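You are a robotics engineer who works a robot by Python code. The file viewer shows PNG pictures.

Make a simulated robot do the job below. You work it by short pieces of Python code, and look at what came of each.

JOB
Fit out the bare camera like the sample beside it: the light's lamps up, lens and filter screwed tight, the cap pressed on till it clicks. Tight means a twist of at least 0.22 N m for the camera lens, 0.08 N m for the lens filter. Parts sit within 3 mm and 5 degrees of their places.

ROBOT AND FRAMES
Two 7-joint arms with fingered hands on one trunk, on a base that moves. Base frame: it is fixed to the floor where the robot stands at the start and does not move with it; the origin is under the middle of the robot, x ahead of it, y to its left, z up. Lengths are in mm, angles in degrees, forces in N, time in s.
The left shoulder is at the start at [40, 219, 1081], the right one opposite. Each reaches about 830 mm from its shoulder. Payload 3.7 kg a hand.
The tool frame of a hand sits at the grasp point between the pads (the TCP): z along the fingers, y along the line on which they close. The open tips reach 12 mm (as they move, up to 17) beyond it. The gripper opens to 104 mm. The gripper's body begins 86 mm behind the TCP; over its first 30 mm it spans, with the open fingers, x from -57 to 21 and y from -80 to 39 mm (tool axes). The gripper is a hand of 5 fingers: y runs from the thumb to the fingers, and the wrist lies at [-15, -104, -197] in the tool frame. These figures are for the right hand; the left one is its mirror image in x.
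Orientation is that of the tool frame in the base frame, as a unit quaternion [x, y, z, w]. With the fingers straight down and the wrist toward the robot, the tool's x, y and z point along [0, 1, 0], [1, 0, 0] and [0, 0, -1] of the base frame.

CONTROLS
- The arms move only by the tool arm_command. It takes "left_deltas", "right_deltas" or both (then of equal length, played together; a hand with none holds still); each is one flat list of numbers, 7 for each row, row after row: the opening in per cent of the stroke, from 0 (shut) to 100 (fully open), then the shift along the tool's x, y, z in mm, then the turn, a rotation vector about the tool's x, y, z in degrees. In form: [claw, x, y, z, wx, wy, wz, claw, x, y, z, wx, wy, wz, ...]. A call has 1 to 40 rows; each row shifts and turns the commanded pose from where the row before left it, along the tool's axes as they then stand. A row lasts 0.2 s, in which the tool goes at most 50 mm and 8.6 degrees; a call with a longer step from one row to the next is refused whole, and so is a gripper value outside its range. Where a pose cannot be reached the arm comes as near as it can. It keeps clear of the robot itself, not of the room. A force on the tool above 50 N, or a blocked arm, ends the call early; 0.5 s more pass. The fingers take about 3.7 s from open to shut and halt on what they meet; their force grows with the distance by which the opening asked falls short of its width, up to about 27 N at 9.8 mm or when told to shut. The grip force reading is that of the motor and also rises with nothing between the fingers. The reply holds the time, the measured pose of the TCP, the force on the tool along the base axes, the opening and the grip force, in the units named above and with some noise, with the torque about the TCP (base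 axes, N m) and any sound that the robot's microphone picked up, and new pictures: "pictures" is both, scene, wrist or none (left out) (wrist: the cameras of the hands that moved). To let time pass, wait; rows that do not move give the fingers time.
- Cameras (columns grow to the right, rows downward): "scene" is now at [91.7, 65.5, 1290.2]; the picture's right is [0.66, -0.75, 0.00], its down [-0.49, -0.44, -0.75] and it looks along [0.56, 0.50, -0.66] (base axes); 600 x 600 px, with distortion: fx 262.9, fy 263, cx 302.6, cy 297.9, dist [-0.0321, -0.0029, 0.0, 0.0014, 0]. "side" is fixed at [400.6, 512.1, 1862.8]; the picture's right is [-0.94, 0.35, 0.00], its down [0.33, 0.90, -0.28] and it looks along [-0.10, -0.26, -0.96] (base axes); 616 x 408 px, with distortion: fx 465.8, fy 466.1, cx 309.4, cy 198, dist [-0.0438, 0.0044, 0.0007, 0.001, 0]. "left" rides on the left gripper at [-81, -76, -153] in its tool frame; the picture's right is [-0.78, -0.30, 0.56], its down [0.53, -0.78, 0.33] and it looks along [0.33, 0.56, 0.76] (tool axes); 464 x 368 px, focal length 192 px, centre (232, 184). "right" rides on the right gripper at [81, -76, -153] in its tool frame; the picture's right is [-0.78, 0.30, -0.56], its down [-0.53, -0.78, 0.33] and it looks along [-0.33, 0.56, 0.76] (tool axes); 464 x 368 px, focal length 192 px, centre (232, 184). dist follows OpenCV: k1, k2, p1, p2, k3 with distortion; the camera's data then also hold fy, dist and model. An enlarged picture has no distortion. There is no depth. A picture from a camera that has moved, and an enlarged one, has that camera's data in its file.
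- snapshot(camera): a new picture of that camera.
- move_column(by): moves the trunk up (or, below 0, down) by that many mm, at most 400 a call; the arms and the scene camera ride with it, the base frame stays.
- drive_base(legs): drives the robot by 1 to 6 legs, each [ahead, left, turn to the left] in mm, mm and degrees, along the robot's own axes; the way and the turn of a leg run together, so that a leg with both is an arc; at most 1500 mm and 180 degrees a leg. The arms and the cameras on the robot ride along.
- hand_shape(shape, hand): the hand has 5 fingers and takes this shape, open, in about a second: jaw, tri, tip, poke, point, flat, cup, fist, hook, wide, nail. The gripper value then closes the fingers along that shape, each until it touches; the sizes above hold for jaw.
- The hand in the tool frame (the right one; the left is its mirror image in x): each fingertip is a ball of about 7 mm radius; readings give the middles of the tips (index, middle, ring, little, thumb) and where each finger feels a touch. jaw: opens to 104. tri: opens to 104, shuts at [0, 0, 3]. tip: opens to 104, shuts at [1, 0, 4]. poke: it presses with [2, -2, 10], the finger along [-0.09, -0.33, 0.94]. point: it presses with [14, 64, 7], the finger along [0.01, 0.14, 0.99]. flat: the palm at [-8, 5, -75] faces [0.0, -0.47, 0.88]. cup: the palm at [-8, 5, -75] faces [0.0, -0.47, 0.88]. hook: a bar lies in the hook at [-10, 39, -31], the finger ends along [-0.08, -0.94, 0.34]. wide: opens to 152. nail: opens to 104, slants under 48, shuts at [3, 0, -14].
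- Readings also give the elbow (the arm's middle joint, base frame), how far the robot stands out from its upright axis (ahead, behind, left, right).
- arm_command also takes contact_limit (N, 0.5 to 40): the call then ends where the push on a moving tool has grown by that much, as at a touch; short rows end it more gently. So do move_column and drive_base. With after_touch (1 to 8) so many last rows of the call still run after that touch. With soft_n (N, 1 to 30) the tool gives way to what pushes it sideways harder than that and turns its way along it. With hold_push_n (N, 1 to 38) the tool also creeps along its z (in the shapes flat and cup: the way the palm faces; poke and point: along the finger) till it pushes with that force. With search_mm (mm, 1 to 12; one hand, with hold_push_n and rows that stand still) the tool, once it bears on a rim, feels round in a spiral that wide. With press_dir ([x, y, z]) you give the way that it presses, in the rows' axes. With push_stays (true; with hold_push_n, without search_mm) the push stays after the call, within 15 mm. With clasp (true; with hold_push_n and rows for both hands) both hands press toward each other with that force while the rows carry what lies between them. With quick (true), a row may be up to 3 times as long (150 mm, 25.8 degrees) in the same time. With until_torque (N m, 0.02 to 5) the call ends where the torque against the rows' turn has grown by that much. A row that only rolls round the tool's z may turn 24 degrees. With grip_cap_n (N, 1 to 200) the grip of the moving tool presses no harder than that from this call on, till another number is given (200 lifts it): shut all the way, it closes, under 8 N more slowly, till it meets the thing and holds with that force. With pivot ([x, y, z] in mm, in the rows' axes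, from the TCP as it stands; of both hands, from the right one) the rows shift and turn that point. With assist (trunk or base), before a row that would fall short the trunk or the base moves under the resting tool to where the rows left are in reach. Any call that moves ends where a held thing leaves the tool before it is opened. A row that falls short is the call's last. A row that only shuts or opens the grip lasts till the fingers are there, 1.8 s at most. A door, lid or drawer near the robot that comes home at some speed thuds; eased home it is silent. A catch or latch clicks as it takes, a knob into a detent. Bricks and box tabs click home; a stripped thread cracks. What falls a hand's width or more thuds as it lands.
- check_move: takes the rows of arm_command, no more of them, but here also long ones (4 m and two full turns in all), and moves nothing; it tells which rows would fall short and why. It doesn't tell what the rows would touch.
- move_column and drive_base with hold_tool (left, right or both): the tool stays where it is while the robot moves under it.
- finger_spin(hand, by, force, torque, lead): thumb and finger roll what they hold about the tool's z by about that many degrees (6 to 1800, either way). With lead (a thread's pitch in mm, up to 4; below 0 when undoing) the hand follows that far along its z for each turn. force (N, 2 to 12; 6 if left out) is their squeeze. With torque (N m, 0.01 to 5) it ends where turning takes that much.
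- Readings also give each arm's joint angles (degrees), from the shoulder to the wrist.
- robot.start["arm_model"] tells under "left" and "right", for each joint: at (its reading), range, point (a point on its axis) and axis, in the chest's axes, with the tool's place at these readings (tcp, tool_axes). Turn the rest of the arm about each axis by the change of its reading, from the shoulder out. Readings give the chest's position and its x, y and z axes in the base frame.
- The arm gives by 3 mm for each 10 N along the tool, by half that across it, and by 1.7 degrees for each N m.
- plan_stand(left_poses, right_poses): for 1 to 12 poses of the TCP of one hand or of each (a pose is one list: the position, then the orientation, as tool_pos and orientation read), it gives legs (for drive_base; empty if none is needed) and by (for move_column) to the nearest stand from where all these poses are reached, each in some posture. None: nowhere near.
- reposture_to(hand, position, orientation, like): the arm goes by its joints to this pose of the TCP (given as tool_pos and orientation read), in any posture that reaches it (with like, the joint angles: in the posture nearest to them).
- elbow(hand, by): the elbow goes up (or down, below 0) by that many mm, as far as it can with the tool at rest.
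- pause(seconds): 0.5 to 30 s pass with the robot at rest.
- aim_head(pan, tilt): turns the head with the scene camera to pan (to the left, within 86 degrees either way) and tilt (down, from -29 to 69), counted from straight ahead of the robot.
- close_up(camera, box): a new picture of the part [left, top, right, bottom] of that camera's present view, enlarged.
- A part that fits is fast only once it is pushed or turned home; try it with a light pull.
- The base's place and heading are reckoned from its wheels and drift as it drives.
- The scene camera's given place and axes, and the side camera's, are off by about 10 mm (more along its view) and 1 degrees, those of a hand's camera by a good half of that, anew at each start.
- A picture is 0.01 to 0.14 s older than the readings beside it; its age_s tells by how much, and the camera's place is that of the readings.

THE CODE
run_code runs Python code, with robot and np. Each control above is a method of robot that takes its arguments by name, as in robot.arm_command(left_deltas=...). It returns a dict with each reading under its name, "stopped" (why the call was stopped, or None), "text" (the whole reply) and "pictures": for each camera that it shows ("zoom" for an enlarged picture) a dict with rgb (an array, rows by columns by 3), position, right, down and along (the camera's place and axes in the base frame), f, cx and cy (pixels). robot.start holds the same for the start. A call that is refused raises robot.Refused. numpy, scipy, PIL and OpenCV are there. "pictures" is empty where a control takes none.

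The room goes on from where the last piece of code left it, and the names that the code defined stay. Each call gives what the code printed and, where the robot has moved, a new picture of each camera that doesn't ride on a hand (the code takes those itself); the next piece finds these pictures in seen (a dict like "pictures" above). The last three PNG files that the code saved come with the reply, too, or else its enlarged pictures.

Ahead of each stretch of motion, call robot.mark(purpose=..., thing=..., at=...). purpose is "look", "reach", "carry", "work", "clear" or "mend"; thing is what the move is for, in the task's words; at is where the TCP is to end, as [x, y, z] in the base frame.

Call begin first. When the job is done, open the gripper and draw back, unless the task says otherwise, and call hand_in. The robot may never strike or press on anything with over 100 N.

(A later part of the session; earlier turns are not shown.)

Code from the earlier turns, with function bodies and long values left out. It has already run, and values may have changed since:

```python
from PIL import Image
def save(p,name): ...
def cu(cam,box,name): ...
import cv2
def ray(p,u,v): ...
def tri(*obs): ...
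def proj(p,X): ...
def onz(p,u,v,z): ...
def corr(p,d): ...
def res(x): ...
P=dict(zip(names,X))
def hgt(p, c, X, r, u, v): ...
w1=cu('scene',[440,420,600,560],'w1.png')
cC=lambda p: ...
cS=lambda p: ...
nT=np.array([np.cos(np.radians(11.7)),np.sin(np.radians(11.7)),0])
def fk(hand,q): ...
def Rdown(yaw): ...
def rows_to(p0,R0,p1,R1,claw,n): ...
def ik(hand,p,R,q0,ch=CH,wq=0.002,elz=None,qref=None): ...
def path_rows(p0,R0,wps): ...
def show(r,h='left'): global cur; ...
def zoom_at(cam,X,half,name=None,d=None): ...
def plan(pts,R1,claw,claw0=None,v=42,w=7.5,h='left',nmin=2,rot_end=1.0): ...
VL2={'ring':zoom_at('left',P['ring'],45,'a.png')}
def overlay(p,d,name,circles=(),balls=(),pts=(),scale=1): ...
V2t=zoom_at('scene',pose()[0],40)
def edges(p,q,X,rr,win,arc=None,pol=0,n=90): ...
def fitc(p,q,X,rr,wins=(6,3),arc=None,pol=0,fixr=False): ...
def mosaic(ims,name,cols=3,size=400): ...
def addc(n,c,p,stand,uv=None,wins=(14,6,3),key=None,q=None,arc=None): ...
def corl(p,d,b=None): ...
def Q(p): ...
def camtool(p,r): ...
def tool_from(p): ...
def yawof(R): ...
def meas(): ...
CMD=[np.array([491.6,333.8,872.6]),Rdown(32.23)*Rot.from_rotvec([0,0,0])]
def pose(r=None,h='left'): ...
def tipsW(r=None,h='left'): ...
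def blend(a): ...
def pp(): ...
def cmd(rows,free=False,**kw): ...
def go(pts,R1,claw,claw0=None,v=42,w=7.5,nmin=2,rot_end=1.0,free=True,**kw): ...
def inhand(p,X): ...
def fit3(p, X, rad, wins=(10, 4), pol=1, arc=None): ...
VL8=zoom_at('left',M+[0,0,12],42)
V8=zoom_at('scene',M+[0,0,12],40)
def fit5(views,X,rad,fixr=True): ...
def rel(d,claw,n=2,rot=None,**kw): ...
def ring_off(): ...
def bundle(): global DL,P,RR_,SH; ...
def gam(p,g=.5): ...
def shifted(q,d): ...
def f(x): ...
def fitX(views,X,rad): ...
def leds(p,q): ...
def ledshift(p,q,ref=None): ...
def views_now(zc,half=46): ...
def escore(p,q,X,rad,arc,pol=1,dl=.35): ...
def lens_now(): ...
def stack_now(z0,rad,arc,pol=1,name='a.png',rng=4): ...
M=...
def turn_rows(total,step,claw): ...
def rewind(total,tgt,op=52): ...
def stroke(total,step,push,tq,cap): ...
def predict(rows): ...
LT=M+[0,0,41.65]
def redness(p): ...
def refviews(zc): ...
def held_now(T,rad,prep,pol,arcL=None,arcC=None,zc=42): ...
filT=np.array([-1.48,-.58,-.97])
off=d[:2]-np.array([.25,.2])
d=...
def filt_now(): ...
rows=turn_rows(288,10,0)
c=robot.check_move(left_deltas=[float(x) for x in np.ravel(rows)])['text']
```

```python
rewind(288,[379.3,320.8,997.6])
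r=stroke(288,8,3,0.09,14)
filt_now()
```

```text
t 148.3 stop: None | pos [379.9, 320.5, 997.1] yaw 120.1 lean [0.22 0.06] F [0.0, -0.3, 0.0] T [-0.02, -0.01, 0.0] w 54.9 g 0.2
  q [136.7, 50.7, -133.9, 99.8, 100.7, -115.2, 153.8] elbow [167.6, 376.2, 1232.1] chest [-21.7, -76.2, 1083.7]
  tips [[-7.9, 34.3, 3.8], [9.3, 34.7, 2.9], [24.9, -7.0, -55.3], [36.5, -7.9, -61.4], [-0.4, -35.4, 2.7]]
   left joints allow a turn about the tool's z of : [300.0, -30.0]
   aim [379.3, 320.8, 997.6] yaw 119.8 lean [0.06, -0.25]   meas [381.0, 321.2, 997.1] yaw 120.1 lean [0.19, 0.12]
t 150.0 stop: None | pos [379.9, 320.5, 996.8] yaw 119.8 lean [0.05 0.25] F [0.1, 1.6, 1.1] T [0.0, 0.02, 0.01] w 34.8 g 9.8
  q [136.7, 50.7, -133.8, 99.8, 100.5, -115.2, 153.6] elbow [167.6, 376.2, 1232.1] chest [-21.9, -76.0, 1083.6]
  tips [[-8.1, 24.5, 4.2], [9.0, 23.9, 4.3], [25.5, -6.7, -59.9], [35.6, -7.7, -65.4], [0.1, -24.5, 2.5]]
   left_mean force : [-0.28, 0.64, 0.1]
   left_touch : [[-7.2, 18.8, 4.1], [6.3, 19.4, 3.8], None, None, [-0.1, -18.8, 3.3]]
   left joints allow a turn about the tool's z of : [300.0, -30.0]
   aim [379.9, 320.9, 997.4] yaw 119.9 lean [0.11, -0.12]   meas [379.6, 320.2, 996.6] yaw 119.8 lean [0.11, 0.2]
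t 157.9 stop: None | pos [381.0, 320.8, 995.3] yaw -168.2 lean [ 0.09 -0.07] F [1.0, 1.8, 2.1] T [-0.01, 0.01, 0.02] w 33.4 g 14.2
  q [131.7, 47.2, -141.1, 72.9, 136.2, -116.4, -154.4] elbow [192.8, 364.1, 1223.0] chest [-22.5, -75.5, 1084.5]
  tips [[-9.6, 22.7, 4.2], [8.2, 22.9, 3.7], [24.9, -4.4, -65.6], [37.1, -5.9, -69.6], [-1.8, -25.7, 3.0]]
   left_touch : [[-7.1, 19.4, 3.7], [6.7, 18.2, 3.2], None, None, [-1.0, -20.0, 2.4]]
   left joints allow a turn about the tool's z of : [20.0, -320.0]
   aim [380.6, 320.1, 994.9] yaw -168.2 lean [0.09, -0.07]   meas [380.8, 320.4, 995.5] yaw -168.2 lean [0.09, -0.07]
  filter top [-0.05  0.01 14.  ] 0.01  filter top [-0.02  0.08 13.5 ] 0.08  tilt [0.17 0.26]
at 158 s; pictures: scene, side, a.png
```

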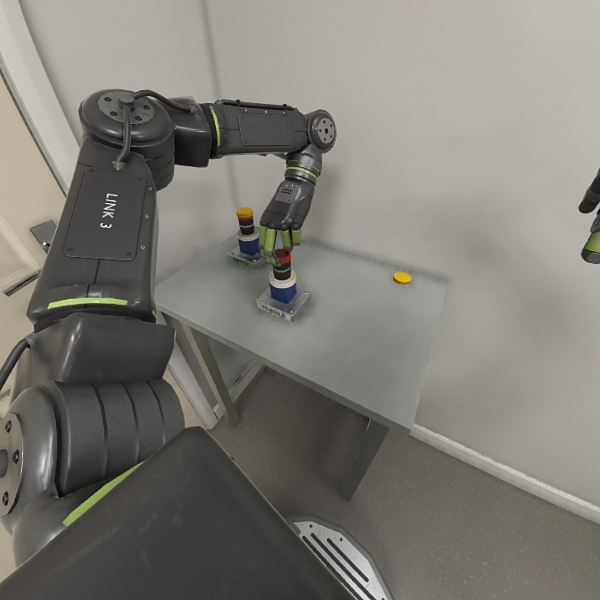

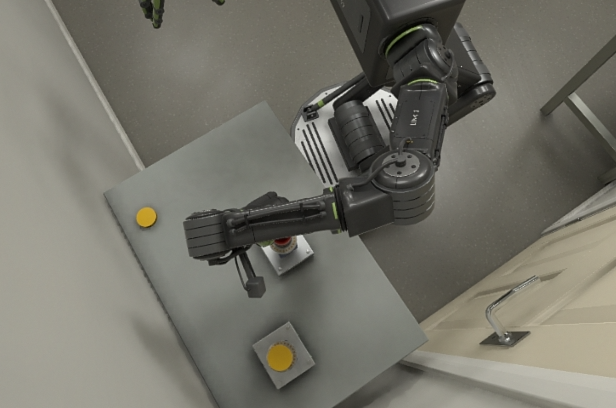

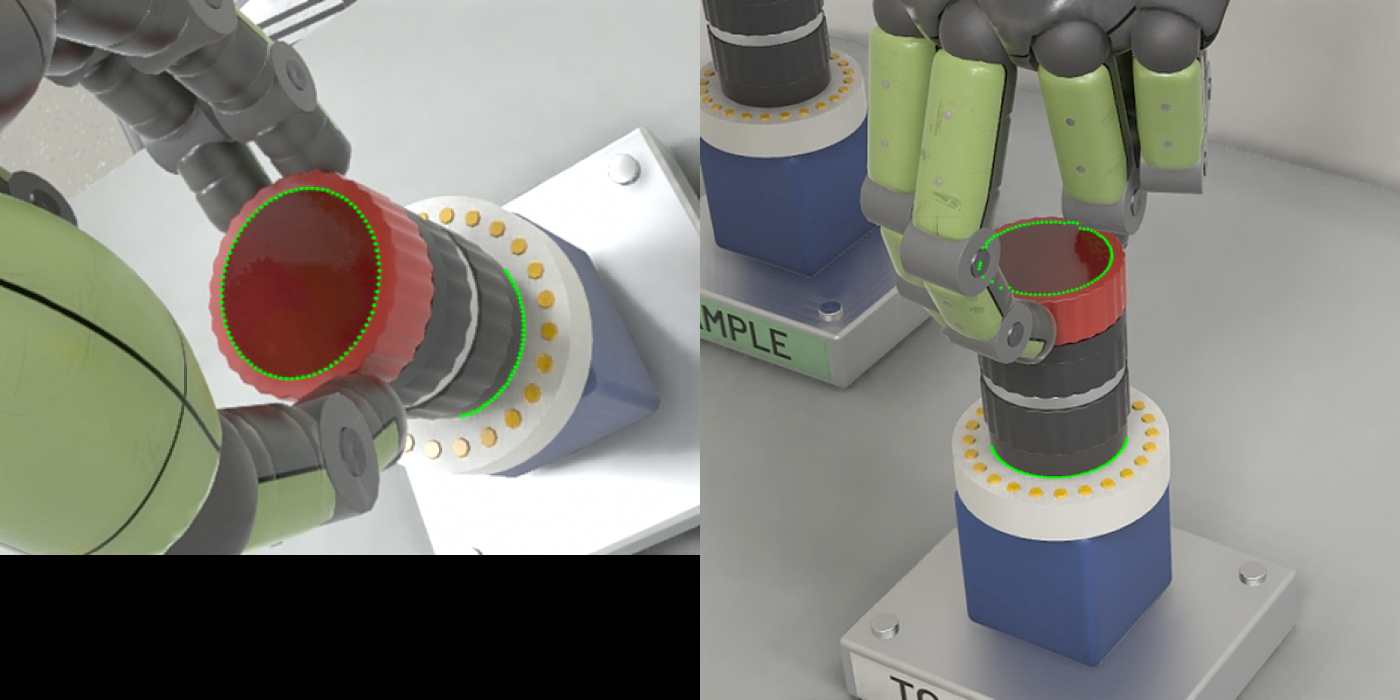

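```python
rewind(288,[379.7,320.6,997.0])
r=stroke(288,8,3,0.09,14)
filt_now()
```

```text
t 162.4 stop: None | pos [379.7, 321.8, 996.8] yaw 119.9 lean [-0.03  0.11] F [-0.1, 0.1, 0.2] T [0.01, -0.02, -0.02] w 54.0 g 0.1
  q [136.7, 50.8, -133.8, 99.7, 100.6, -115.4, 153.5] elbow [169.7, 378.8, 1231.5] chest [-22.3, -74.9, 1084.5]
  tips [[-7.3, 34.0, 3.3], [7.9, 33.8, 4.4], [25.0, -5.9, -56.2], [36.6, -8.8, -62.4], [0.2, -35.9, 3.6]]
   left joints allow a turn about the tool's z of : [300.0, -30.0]
   aim [379.7, 320.6, 997.0] yaw 119.8 lean [0.09, -0.07]   meas [380.2, 322.2, 996.9] yaw 120.0 lean [-0.04, 0.11]
t 164.1 stop: None | pos [379.7, 321.4, 997.0] yaw 119.8 lean [0. 0.] F [-0.5, 1.7, 0.2] T [0.03, -0.01, 0.0] w 33.6 g 14.2
  q [136.6, 50.7, -133.7, 99.8, 100.6, -115.4, 153.4] elbow [169.7, 378.8, 1231.5] chest [-22.6, -74.4, 1084.5]
  tips [[-9.1, 23.0, 3.7], [8.2, 23.0, 4.3], [25.0, -6.8, -61.2], [35.7, -8.1, -66.6], [0.1, -25.6, 3.6]]
   left_mean force : [-0.24, 1.03, 0.1]
   left_touch : [[-7.5, 19.4, 3.8], [8.0, 18.1, 3.6], None, None, [0.2, -20.3, 2.8]]
   left joints allow a turn about the tool's z of : [300.0, -30.0]
   aim [379.9, 321.2, 997.0] yaw 119.8 lean [0.04, -0.01]   meas [379.9, 320.8, 997.4] yaw 119.8 lean [0.01, 0.01]
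t 170.3 stop: stopped in row 28 (left hand): the torque grew by the amount asked; the commanded pose is now the measured one | pos [381.6, 320.6, 997.0] yaw -92.9 lean [ 0.34 -0.24] F [1.0, 0.8, 0.5] T [0.01, -0.03, 0.02] w 32.4 g 14.0
  q [127.0, 72.8, -117.5, 81.7, 136.2, -94.6, -81.0] elbow [112.8, 438.9, 1145.2] chest [-22.6, -75.1, 1083.6]
  tips [[-8.2, 23.4, 4.5], [8.3, 22.1, 4.3], [25.4, -4.7, -65.7], [36.9, -4.6, -71.1], [-1.5, -25.6, 3.0]]
   left_touch : [[-6.8, 18.3, 3.6], [4.9, 18.3, 3.8], None, None, [-2.0, -21.5, 2.8]]
   left joints allow a turn about the tool's z of : [90.0, -240.0]
   stopped in row 28 (left hand) : the torque grew by the amount asked; the commanded pose is now the measured one
   aim [380.9, 320.4, 996.5] yaw -92.8 lean [0.38, -0.27]   meas [381.0, 320.5, 996.7] yaw -92.8 lean [0.38, -0.27]
  filter top [-0.18 -0.15 13.5 ] 0.07  filter top [ 0.12  0.03 13.1 ] 0.11  tilt [-0.29  0.2 ]
at 170 s; pictures: scene, side, a.png
```

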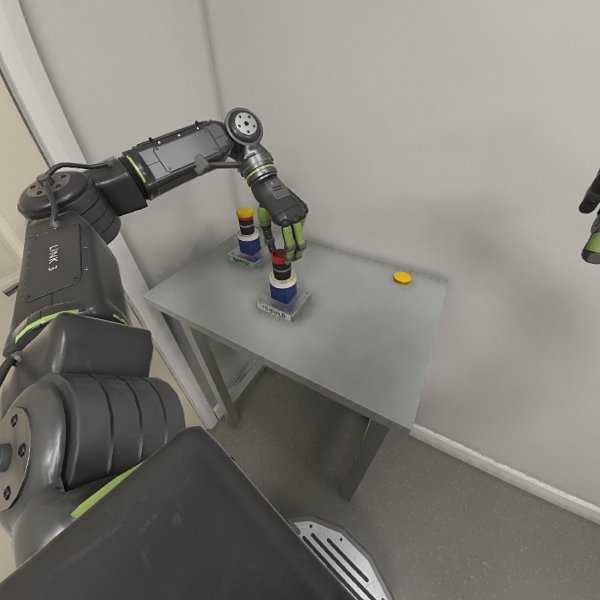

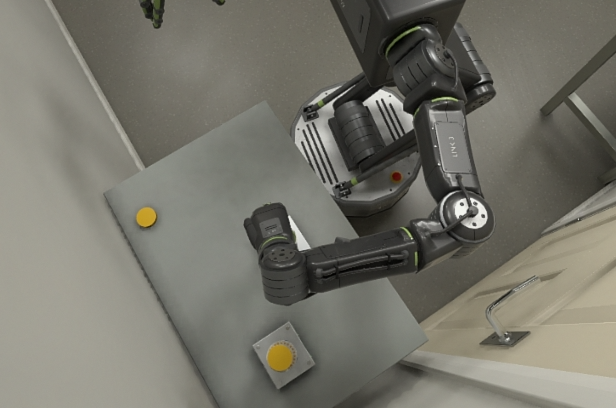

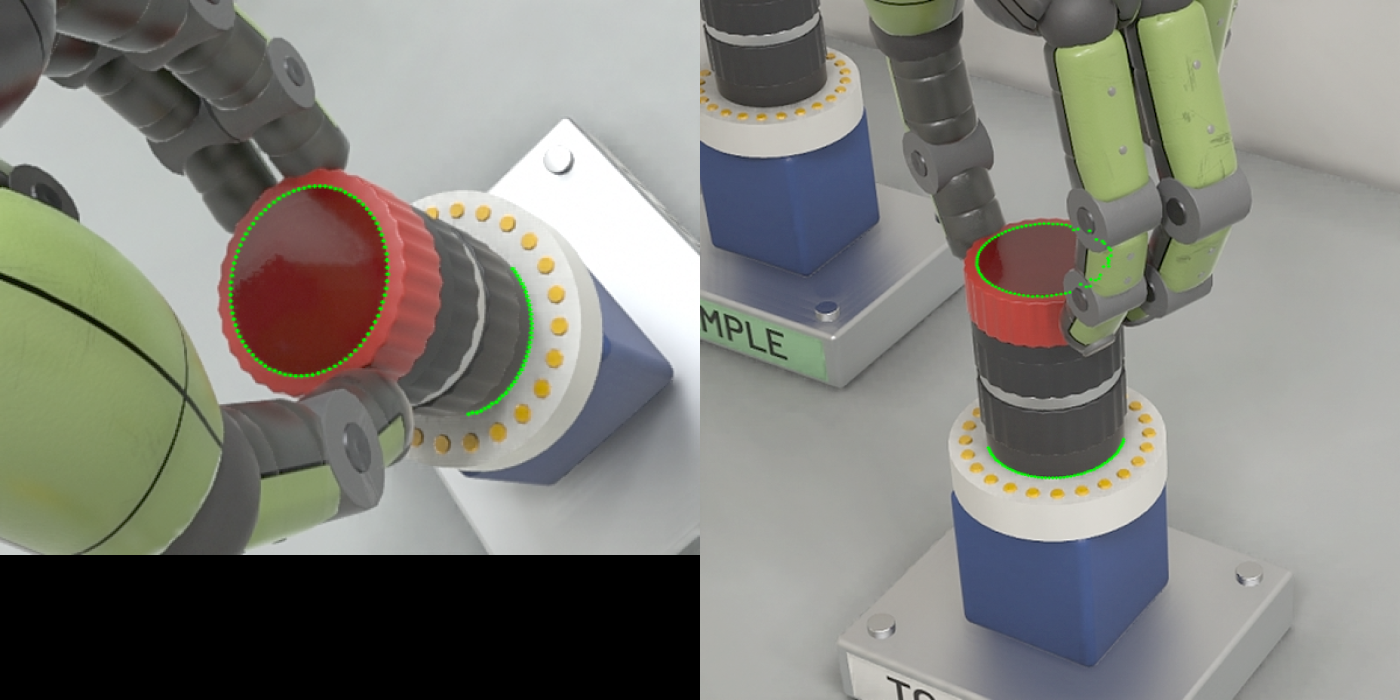

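```python
r=cmd([[0,0,0,0,0,0,1.5]]*12,until_torque=0.11)
```

```text
t 173.5 stop: stopped in row 8 (left hand): the torque grew by the amount asked; the commanded pose is now the measured one | pos [380.1, 320.8, 996.6] yaw -101.4 lean [ 0.3  -0.49] F [1.9, 2.0, 1.5] T [0.0, -0.01, 0.16] w 32.5 g 13.7
  q [124.4, 70.1, -116.1, 78.7, 137.4, -99.3, -88.7] elbow [124.0, 432.1, 1148.0] chest [-22.4, -75.3, 1083.7]
  tips [[-8.2, 23.4, 4.5], [8.3, 22.1, 4.3], [25.4, -4.7, -65.7], [36.9, -4.6, -71.1], [-1.4, -26.2, 3.1]]
   left_touch : [[-6.7, 18.1, 4.2], [7.5, 17.9, 4.2], None, None, [-0.9, -20.5, 2.6]]
   left joints allow a turn about the tool's z of : [80.0, -250.0]
   stopped in row 8 (left hand) : the torque grew by the amount asked; the commanded pose is now the measured one
   aim [379.6, 320.3, 995.8] yaw -101.4 lean [0.28, -0.45]   meas [379.9, 320.6, 996.2] yaw -101.4 lean [0.28, -0.45]
at 174 s; pictures: scene, side
```

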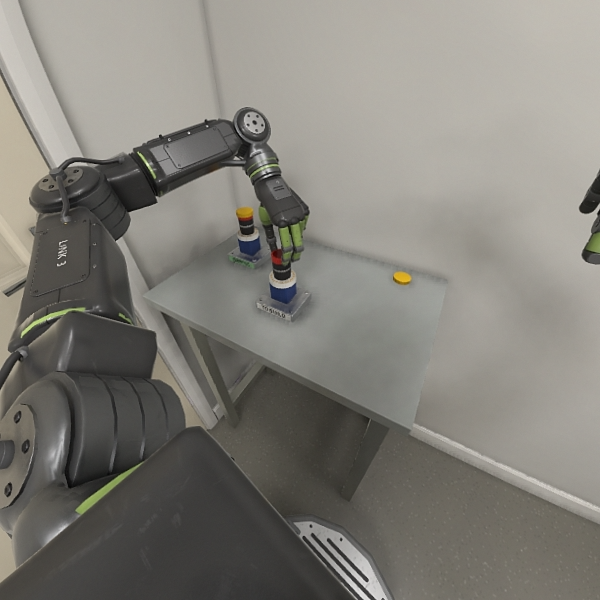

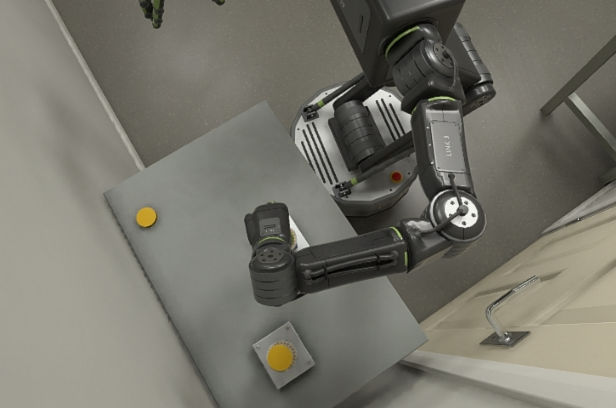

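```python
r=robot.pause(seconds=0.5);show(r)
Cp=P['cap'];p0=pose()[0]
Vc=zoom_at('scene',Cp,45);overlay(Vc,Q,'b.png',circles=[(Cp,21.9)]);Sc=zoom_at('side',Cp,45);overlay(Sc,Q,'c.png',circles=[(Cp,21.9)])
print('cap',Cp,'n',Cp@nT)
for yaw in(-40,-20,10,35,50):
    pts=[[p0[0],p0[1],1060],[p0[0]+60,p0[1]-40,1050],[Cp[0],Cp[1],1020],[Cp[0],Cp[1],905]]
    rows=plan(pts,Rdown(yaw),58,v=40,w=8.3)
    rows+=[58,0,0,35,0,0,0]
    print(yaw,len(rows)//7,robot.check_move(left_deltas=rows)['text'][:330]);print(predict(rows)[[-8,-1]])
```

```text
t 174.0 stop: None | pos [380.1, 320.8, 996.6] yaw -101.4 lean [ 0.3  -0.49] F [1.4, 1.0, 1.5] T [0.02, -0.03, 0.17] w 32.5 g 13.9
  q [124.4, 70.1, -116.1, 78.7, 137.4, -99.3, -88.7] elbow [124.0, 432.1, 1148.0] chest [-22.4, -75.3, 1083.7]
  tips [[-8.2, 23.4, 4.5], [8.3, 22.1, 4.3], [25.4, -4.7, -65.7], [36.9, -4.6, -71.1], [-1.4, -26.2, 3.1]]
   left_mean force : [1.74, 0.79, 1.26]
   left_touch : [[-6.4, 17.7, 4.3], [6.8, 17.5, 4.2], None, None, [-1.4, -21.3, 3.0]]
cap [644.08 151.76 870.  ] n 661.4773690495433
-40 14 every row is in reach
left fingertips at the last pose, as now bent (base frame): [[657.0, 130.0, 867.0], [667.0, 143.0, 867.0], [658.0, 173.0, 937.0], [665.0, 182.0, 942.0], [624.0, 167.0, 868.0]]
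[[ 539.  218. 1016.  223.  362. 1185.  292.  309.    0.]
 [ 644.  152.  870.  294.  291. 1133.  347.  225.    0.]]
-20 14 every row is in reach
left fingertips at the last pose, as now bent (base frame): [[664.0, 136.0, 867.0], [668.0, 151.0, 867.0], [650.0, 176.0, 937.0], [653.0, 187.0, 942.0], [620.0, 159.0, 868.0]]
[[ 539.  218. 1016.  207.  374. 1190.  279.  324.    0.]
 [ 644.  152.  870.  289.  283. 1171.  340.  218.    0.]]
10 19 every row is in reach
left fingertips at the last pose, as now bent (base frame): [[668.0, 147.0, 867.0], [665.0, 163.0, 867.0], [636.0, 175.0, 937.0], [633.0, 187.0, 942.0], [619.0, 146.0, 868.0]]
[[ 589.  187.  991.  224.  343. 1219.  289.  291.    0.]
 [ 644.  152.  870.  295.  246. 1199.  339.  181.    0.]]
35 23 every row is in reach
left fingertips at the last pose, as now bent (base frame): [[668.0, 157.0, 867.0], [658.0, 170.0, 867.0], [627.0, 169.0, 937.0], [619.0, 178.0, 942.0], [624.0, 135.0, 868.0]]
[[ 608.  174.  976.  244.  301. 1241.  300.  245.    0.]
 [ 644.  152.  870.  308.  210. 1195.  344.  143.    0.]]
50 25 every row is in reach
left fingertips at the last pose, as now bent (base frame): [[665.0, 163.0, 867.0], [653.0, 173.0, 867.0], [623.0, 164.0, 937.0], [613.0, 171.0, 942.0], [628.0, 131.0, 868.0]]
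[[ 615.  170.  970.  259.  277. 1242.  309.  219.    0.]
 [ 644.  152.  870.  317.  192. 1178.  349.  124.    0.]]
at 174 s; pictures: scene, side, b.png, c.png
```

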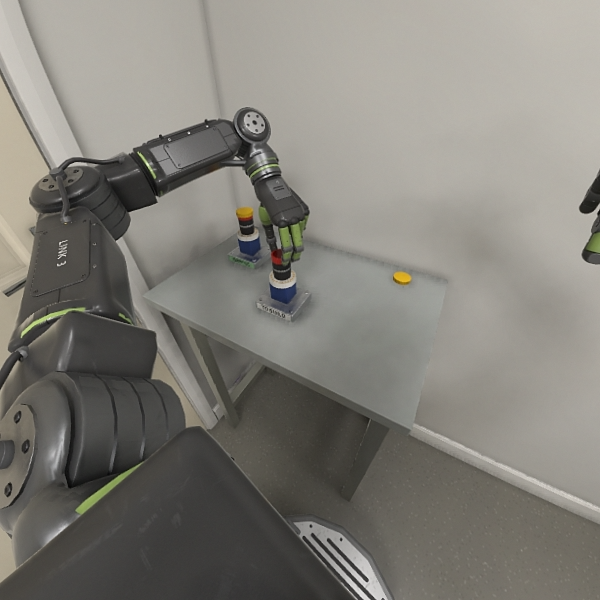

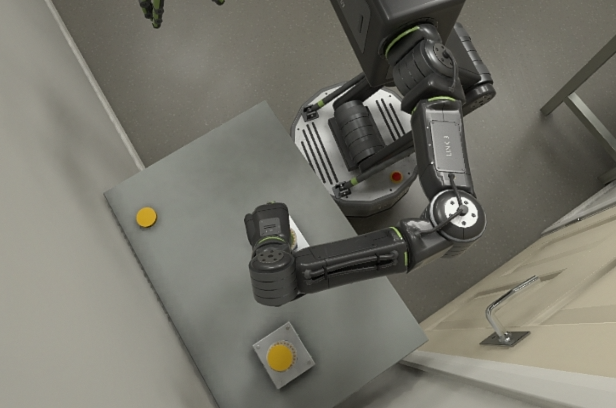

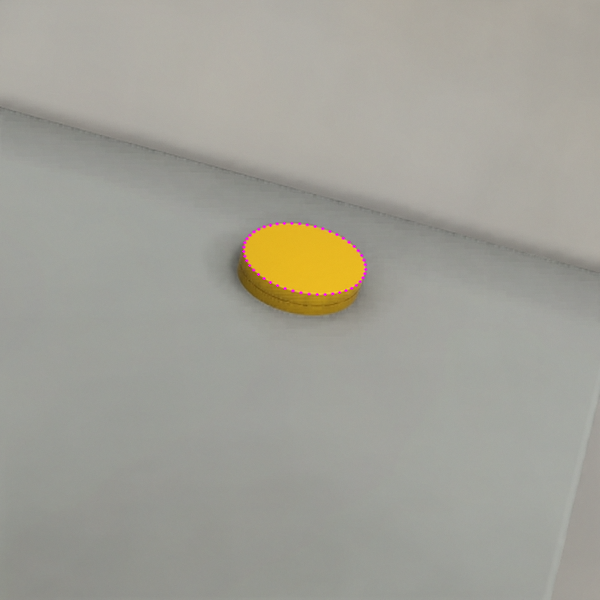

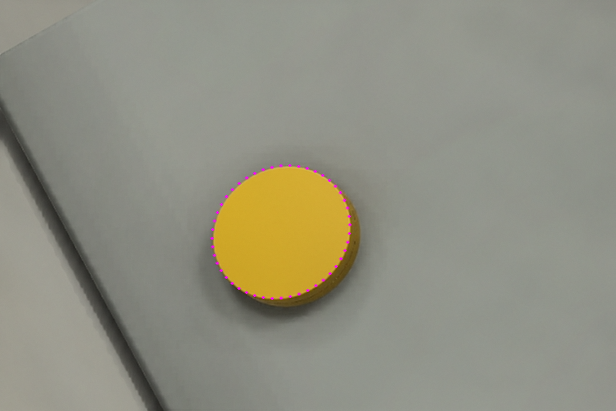

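```python
w1['cam']='scene';q=Q(w1)
for ft,tf,tb in(((70,194),(70,162),(70,148)),((600,471),(600,430),(600,410))):
    ns=onz(q,*ft,0)@nT;o,d=ray(q,*tf);h=(o+d*(ns-o@nT)/(d@nT))[2];print('skirt',ns,'height',h,'wall',onz(q,*tb,h)@nT)
print('table back',P['tBR']@nT,[onz(Q(Vc),*u,860)@nT for u in((0,107),(600,272))],[onz(Q(Sc),*u,860)@nT for u in((0,92),(163,411))])
for pl,a,pc,b in((VL2['tips'],(335,30),V2t,(587,180)),(VL8,(352,12),V8,(622,115))):
    X,e=tri((Q(pl),*np.array(a)/2),(Q(pc),*np.array(b)/1.5));print('index knuckle cap',inhand(pl,X),e)
Sh=zoom_at('side',pose()[0]+[0,30,90],110,'a.png');Ch=zoom_at('scene',pose()[0]+[0,0,70],90,'b.png')
t,R=meas();im=overlay(Sh,None,None,scale=2)
for x in range(-60,81,20):
    for y in range(-60,81,20):
        u,v=proj(Q(Sh),t+R.apply([x,y,-60]))[0]*2;cv2.circle(im,(int(u),int(v)),3 if x or y else 6,(255,0,255) if x and y else (0,255,255),-1)
Image.fromarray(im).save('a.png')
```

```text
skirt 716.7101811367942 height 81.70284698033402 wall 734.465433670171
skirt 716.3077204491728 height 85.55980007516314 wall 737.0921130391781
table back 721.3058402353556 [np.float64(719.3626501769041), np.float64(720.8442074374881)] [np.float64(719.1938851131172), np.float64(721.360794414282)]
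index knuckle cap [-21.27  41.   -43.78] [0.6, 0.6]
index knuckle cap [-44.59  -4.64 -66.76] [2.3, 2.3]
at 174 s; pictures: b.png, a.png
```

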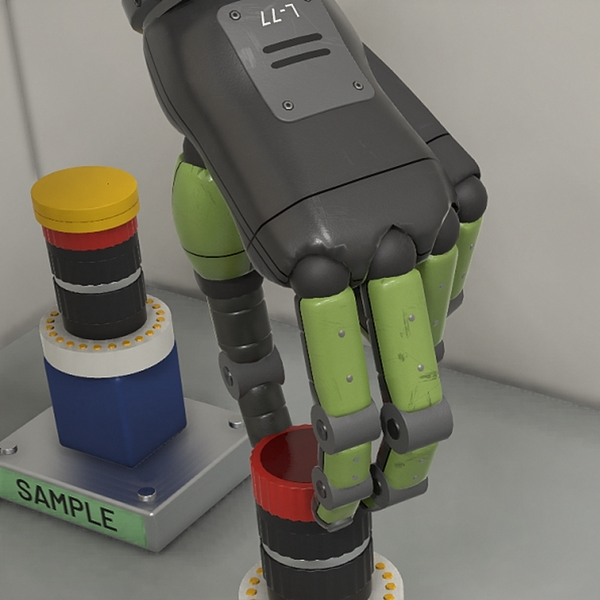

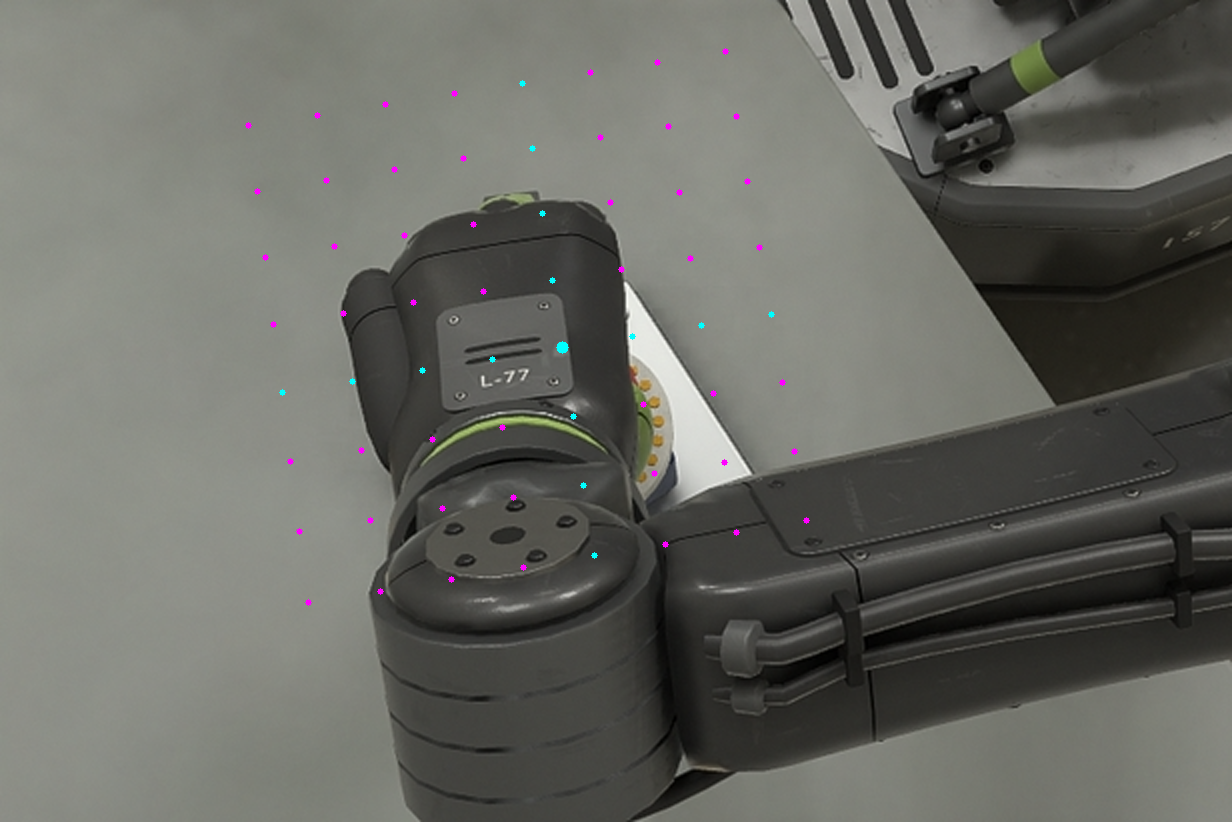

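```python
robot.mark(purpose='clear',thing='lens filter',at=[380,321,1030])
cmd([[56,0,0,0,0,0,0]])
robot.mark(purpose='reach',thing='cap',at=[float(Cp[0]),float(Cp[1]),872])
p0=pose()[0]
go([[p0[0],p0[1],1075],[p0[0]+60,p0[1]-40,1050],[Cp[0]-15,Cp[1]+5,1000],[Cp[0]-1,Cp[1],902]],Rdown(-5),56,v=38,w=8.3,rot_end=.9)
VL30=zoom_at('left',Cp,45);V30=zoom_at('scene',Cp,45);S30=zoom_at('side',Cp+[0,0,60],90,'b.png');Vm30=zoom_at('scene',LT,40,'c.png')
X3,X,rr,E,e=fit3(VL30,Cp,21.92,wins=(16,6),pol=0,arc=[(75,285)]);print(X3,X,rr,e)
overlay(VL30,Q,'a.png',circles=[(Cp,21.9)],pts=E,scale=2);
```

```text
t 175.5 stop: None | pos [379.8, 320.9, 996.8] yaw -101.7 lean [ 0.31 -0.38] F [-0.3, -0.1, 0.6] T [0.01, -0.03, -0.01] w 57.7 g 0.0
  q [124.3, 70.0, -116.1, 78.5, 137.4, -99.5, -88.9] elbow [126.8, 432.0, 1148.9] chest [-22.7, -75.5, 1083.7]
  tips [[-8.5, 36.1, 4.5], [7.8, 36.1, 3.8], [25.3, -6.2, -55.3], [37.1, -7.1, -62.1], [-0.7, -37.5, 2.7]]
   left_mean force : [0.41, 0.17, 0.5]
   left joints allow a turn about the tool's z of : [80.0, -250.0]
   aim [379.6, 320.3, 995.8] yaw -101.4 lean [0.28, -0.45]   meas [379.8, 320.6, 996.4] yaw -101.7 lean [0.25, -0.38]
t 179.4 stop: None | pos [644.6, 151.7, 903.6] yaw -5.3 lean [0.01 0.16] F [0.9, -0.4, -0.8] T [-0.01, -0.01, 0.01] w 57.7 g 0.1
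  q [109.3, 32.7, -123.2, 69.5, 92.5, -43.1, 35.0] elbow [279.5, 299.6, 1165.1] chest [-22.0, -77.2, 1085.1]
  tips [[-8.5, 36.1, 4.5], [7.8, 36.1, 3.8], [24.4, -7.2, -55.8], [37.1, -7.1, -62.1], [-0.7, -37.5, 2.7]]
   left joints allow a turn about the tool's z of : [60.0, -90.0]
   aim [643.1, 151.8, 902.0] yaw -5.0 lean [-0.0, 0.0]   meas [644.6, 152.1, 902.7] yaw -5.3 lean [0.05, 0.18]
[646.45 151.97 869.94] [646.43 151.95 870.  ] 21.913612274245097 0.030846110444652908
at 179 s; pictures: scene, side, b.png, c.png, a.png
```

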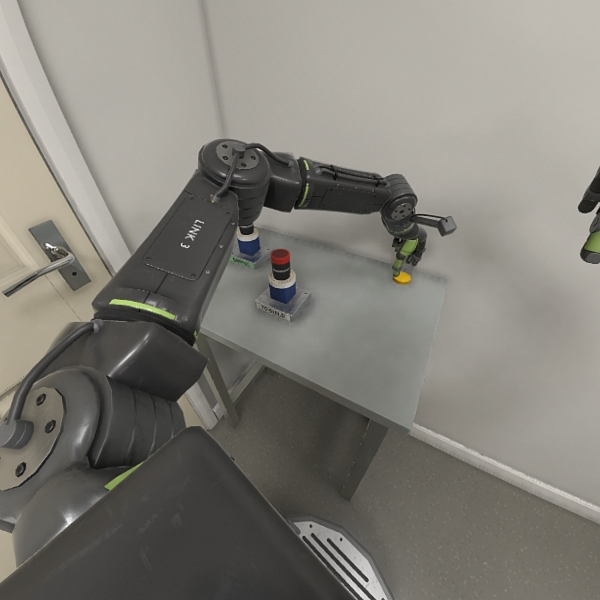

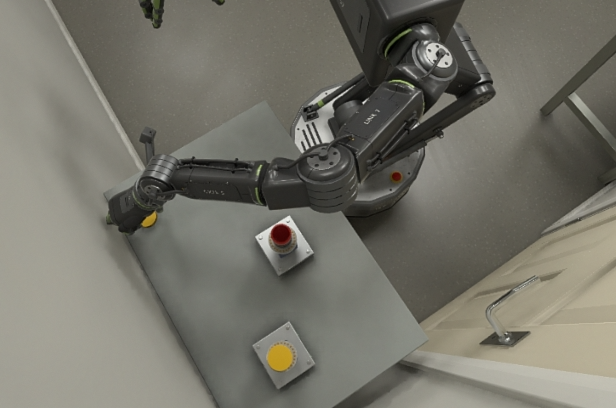

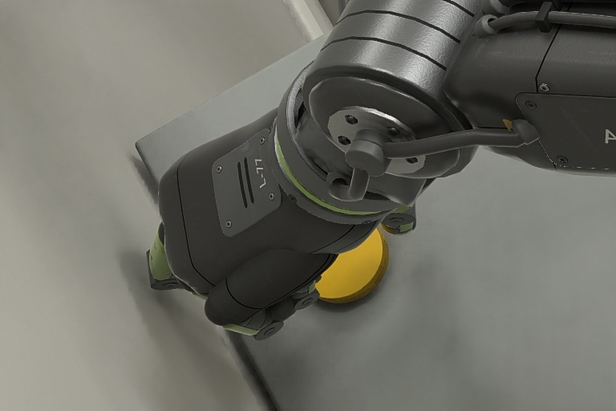

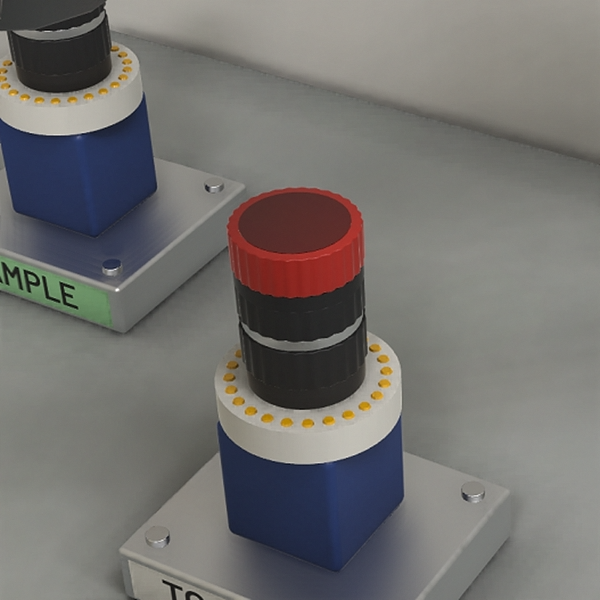

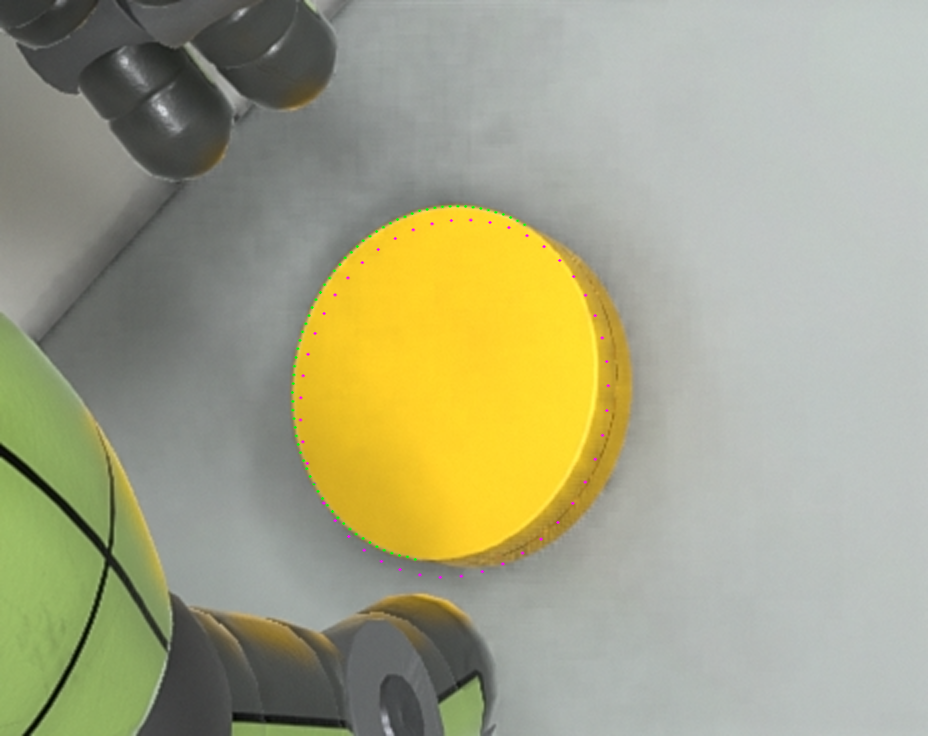

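```python
p0,R0=pose()
rows=plan([[645.6,151.9,890],[645.6,151.9,875]],Rdown(-5),53,v=6)+[53,0,0,1.0,0,0,0]*6
r=cmd(rows,contact_limit=2.5)
VL31=zoom_at('left',Cp,45);V31=zoom_at('scene',Cp,45,'b.png')
X3,X,rr,E,e=fit3(VL31,X,21.92,wins=(16,6),pol=0,arc=[(75,285)]);print(X3,X,rr,e,inhand(VL31,X3))
overlay(VL31,Q,'a.png',pts=E,scale=2);
```

```text
t 182.5 stop: stopped in row 12 (left hand): the force on the tool changed by as much as was asked; the commanded pose now lies on the row's line, as far along as the tool got | pos [645.0, 150.8, 872.0] yaw -5.3 lean [ 0.16 -0.01] F [-0.4, 0.1, 1.2] T [-0.04, -0.06, -0.05] w 55.6 g 0.1
  q [105.9, 32.2, -123.4, 68.9, 89.8, -40.2, 37.0] elbow [282.1, 296.3, 1153.3] chest [-22.3, -77.3, 1085.1]
  tips [[-9.0, 33.7, 5.0], [8.0, 35.8, 4.6], [24.8, -6.5, -54.6], [36.5, -8.1, -62.5], [0.1, -36.0, 2.5]]
   left_touch : [[-12.9, 36.2, 12.6], None, None, None, [-4.6, -40.1, 11.8]]
   left joints allow a turn about the tool's z of : [60.0, -80.0]
   stopped in row 12 (left hand) : the force on the tool changed by as much as was asked; the commanded pose now lies on the row's line, as far along as the tool got
   aim [645.3, 150.8, 871.3] yaw -5.3 lean [0.16, 0.05]   meas [645.2, 150.8, 871.6] yaw -5.3 lean [0.16, 0.05]
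[645.24 152.   869.76] [645.11 151.88 870.  ] 21.88737812208964 0.01383295769839421 [ 1.15 -0.29  1.49]
at 182 s; pictures: scene, side, b.png, a.png
```

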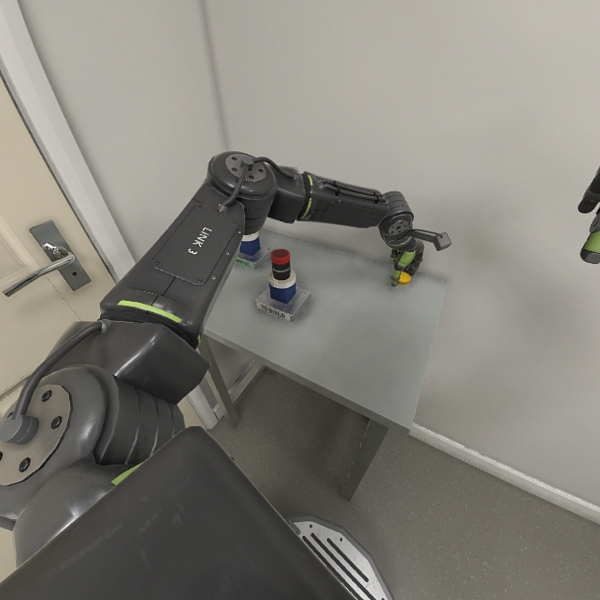

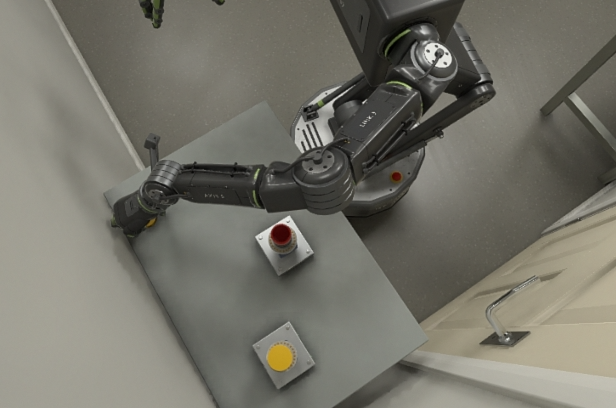

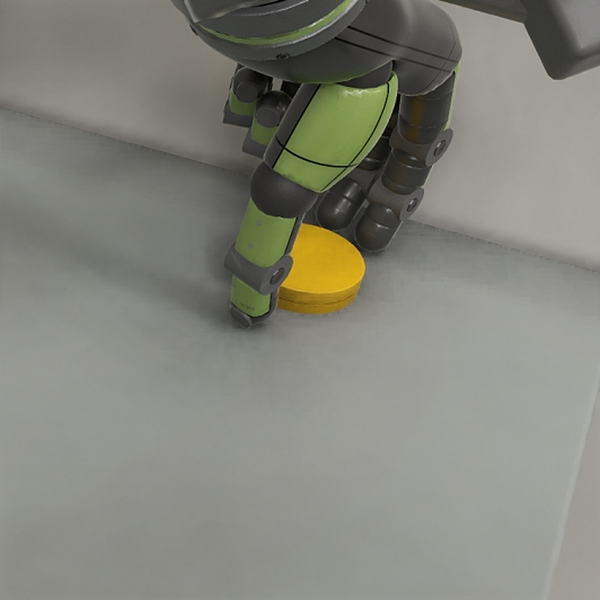

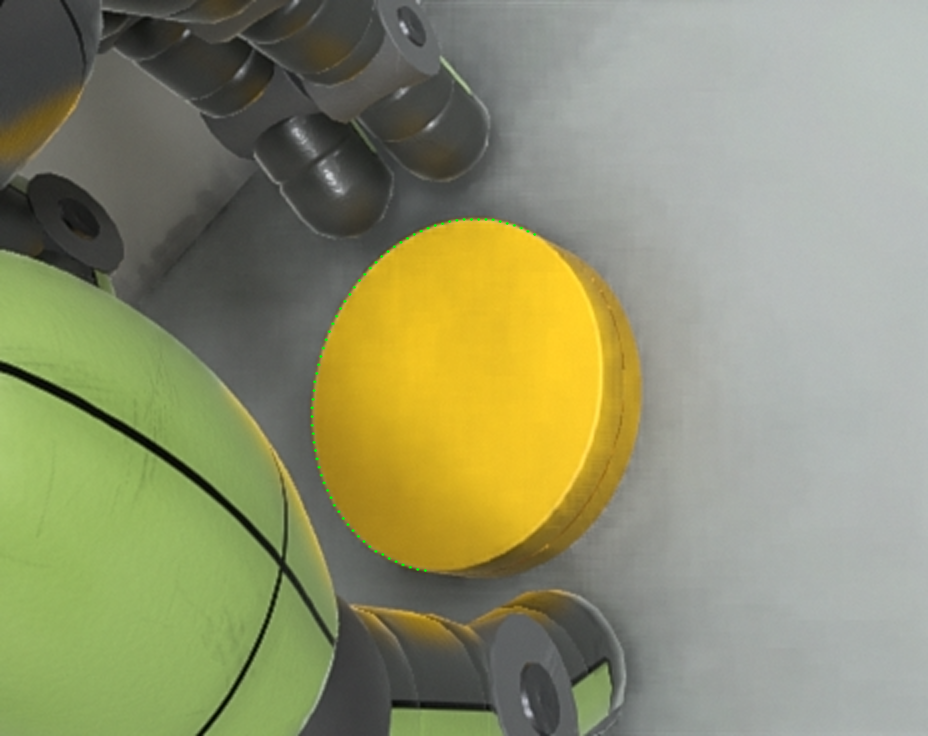

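```python
r=cmd([[0,0,0,0,0,0,0]]*4,grip_cap_n=14)
VL32=zoom_at('left',Cp,45);V32=zoom_at('scene',Cp,45,'b.png')
X3,X,rr,E,e=fit3(VL32,X,21.92,wins=(12,6),pol=0,arc=[(75,270)]);print(X3,X,rr,e,inhand(VL32,X3),fit5([(Q(VL32),E)],X3,21.92))
overlay(VL32,Q,'a.png',pts=E,scale=2);
```

```text
t 184.4 stop: None | pos [645.0, 151.1, 872.0] yaw -5.3 lean [ 0.16 -0.01] F [-0.5, 0.5, 2.7] T [0.01, -0.01, 0.0] w 36.6 g 13.9
  q [105.9, 32.2, -123.4, 68.9, 89.8, -40.3, 37.0] elbow [282.1, 296.3, 1153.3] chest [-22.3, -77.3, 1085.1]
  tips [[-9.3, 23.8, 3.6], [8.8, 23.5, 3.6], [25.0, -7.1, -62.9], [36.4, -7.4, -68.2], [-0.3, -28.8, 3.7]]
   left_mean force : [-0.04, 0.09, 1.83]
   left_touch : [[-7.0, 20.2, 5.1], [6.7, 20.2, 3.7], None, None, [0.3, -23.6, 2.5]]
   left joints allow a turn about the tool's z of : [60.0, -80.0]
   aim [645.3, 150.8, 871.3] yaw -5.3 lean [0.16, 0.05]   meas [645.2, 151.1, 871.6] yaw -5.2 lean [0.14, 0.06]
[644.77 152.3  870.05] [644.8  152.33 870.  ] 21.927795491624714 0.017537662942439525 [ 1.09 -0.73  1.19] (array([644.88, 152.33, 869.91,   0.18,  -0.32,  21.92]), 0.010801589183378368)
at 184 s; pictures: scene, side, b.png, a.png
```

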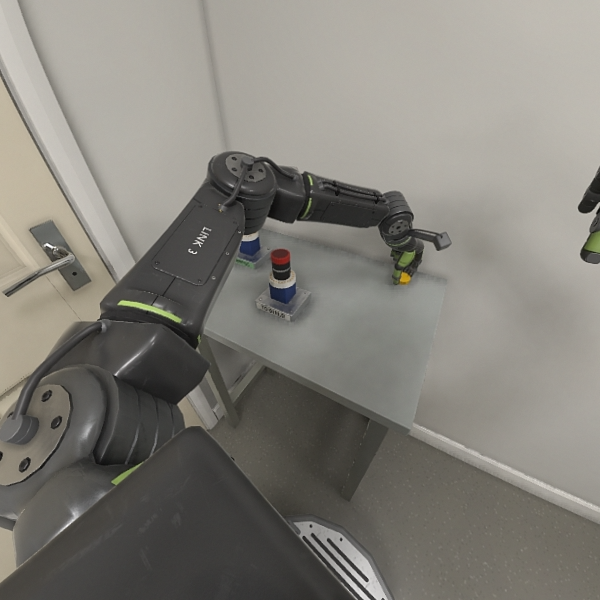

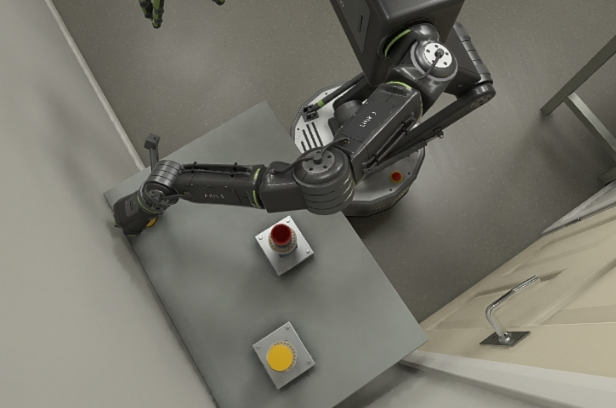

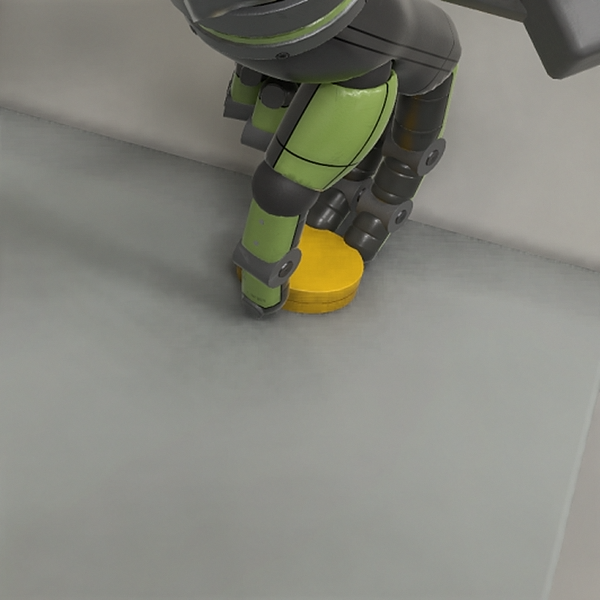

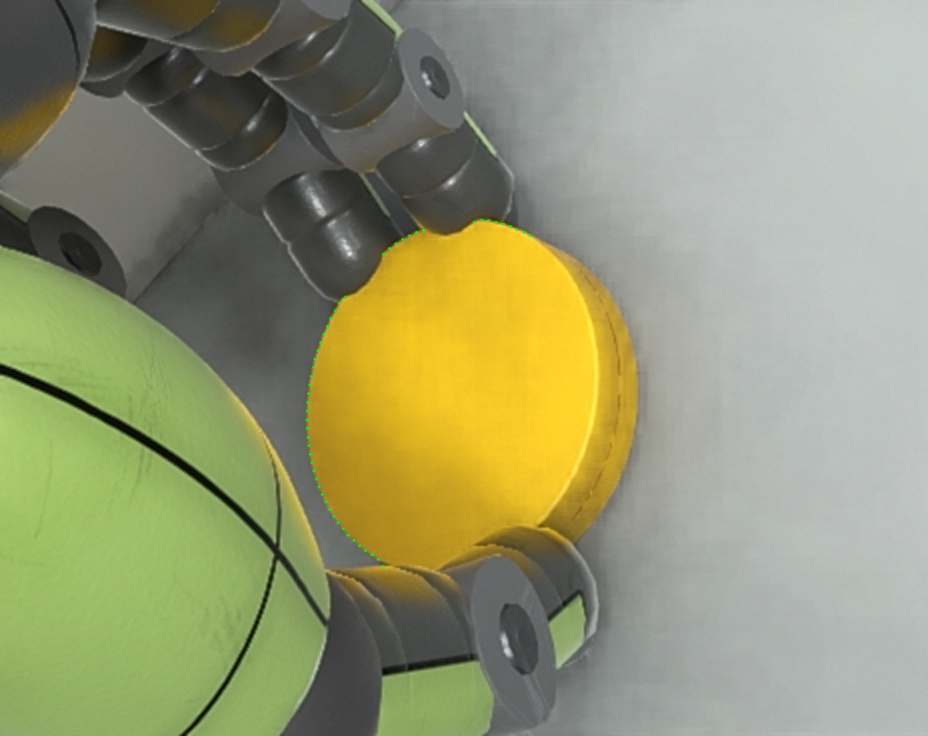

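```python
capT=inhand(VL32,X3);FT=LT+[0,0,13.05]
robot.mark(purpose='carry',thing='cap',at=[float(M[0]),float(M[1]),1005])
p0=pose()[0];R1=Rdown(-20);tg=M-R1.apply([capT[0],capT[1],0])
go([[p0[0]-2,p0[1],980],[560,205,1060],[tg[0],tg[1],1060],[tg[0],tg[1],1022]],R1,0,v=32)
VL33=zoom_at('left',FT,48);V33=zoom_at('scene',FT,40)
t,R=meas();ft=t+R.apply(capT);cs=[(FT,16.5),(ft,21.92),(ft-[0,0,10],21.92)]
overlay(VL33,Q,'a.png',circles=cs,scale=2);overlay(V33,Q,'b.png',circles=cs,scale=1.6);
```

```text
t 188.3 stop: None | pos [379.3, 318.1, 1023.5] yaw -20.0 lean [-0.57  0.02] F [-0.4, 0.4, -0.3] T [0.01, -0.01, -0.02] w 35.2 g 13.8
  q [139.4, 89.0, -112.8, 111.2, 98.3, -77.9, 4.2] elbow [35.8, 460.0, 1099.4] chest [-22.0, -75.9, 1083.8]
  tips [[-8.3, 24.6, 4.5], [8.8, 23.5, 3.6], [24.4, -4.0, -66.2], [36.6, -6.2, -71.5], [-0.3, -28.8, 3.7]]
   left_touch : [[-7.9, 19.1, 3.5], [7.1, 20.1, 3.8], None, None, [0.5, -23.2, 2.5]]
   left joints allow a turn about the tool's z of : [130.0, -160.0]
   aim [380.4, 320.2, 1022.0] yaw -20.0 lean [0.0, -0.0]   meas [379.4, 318.2, 1023.1] yaw -19.9 lean [-0.51, 0.02]
at 188 s; pictures: scene, side, a.png, b.png
```

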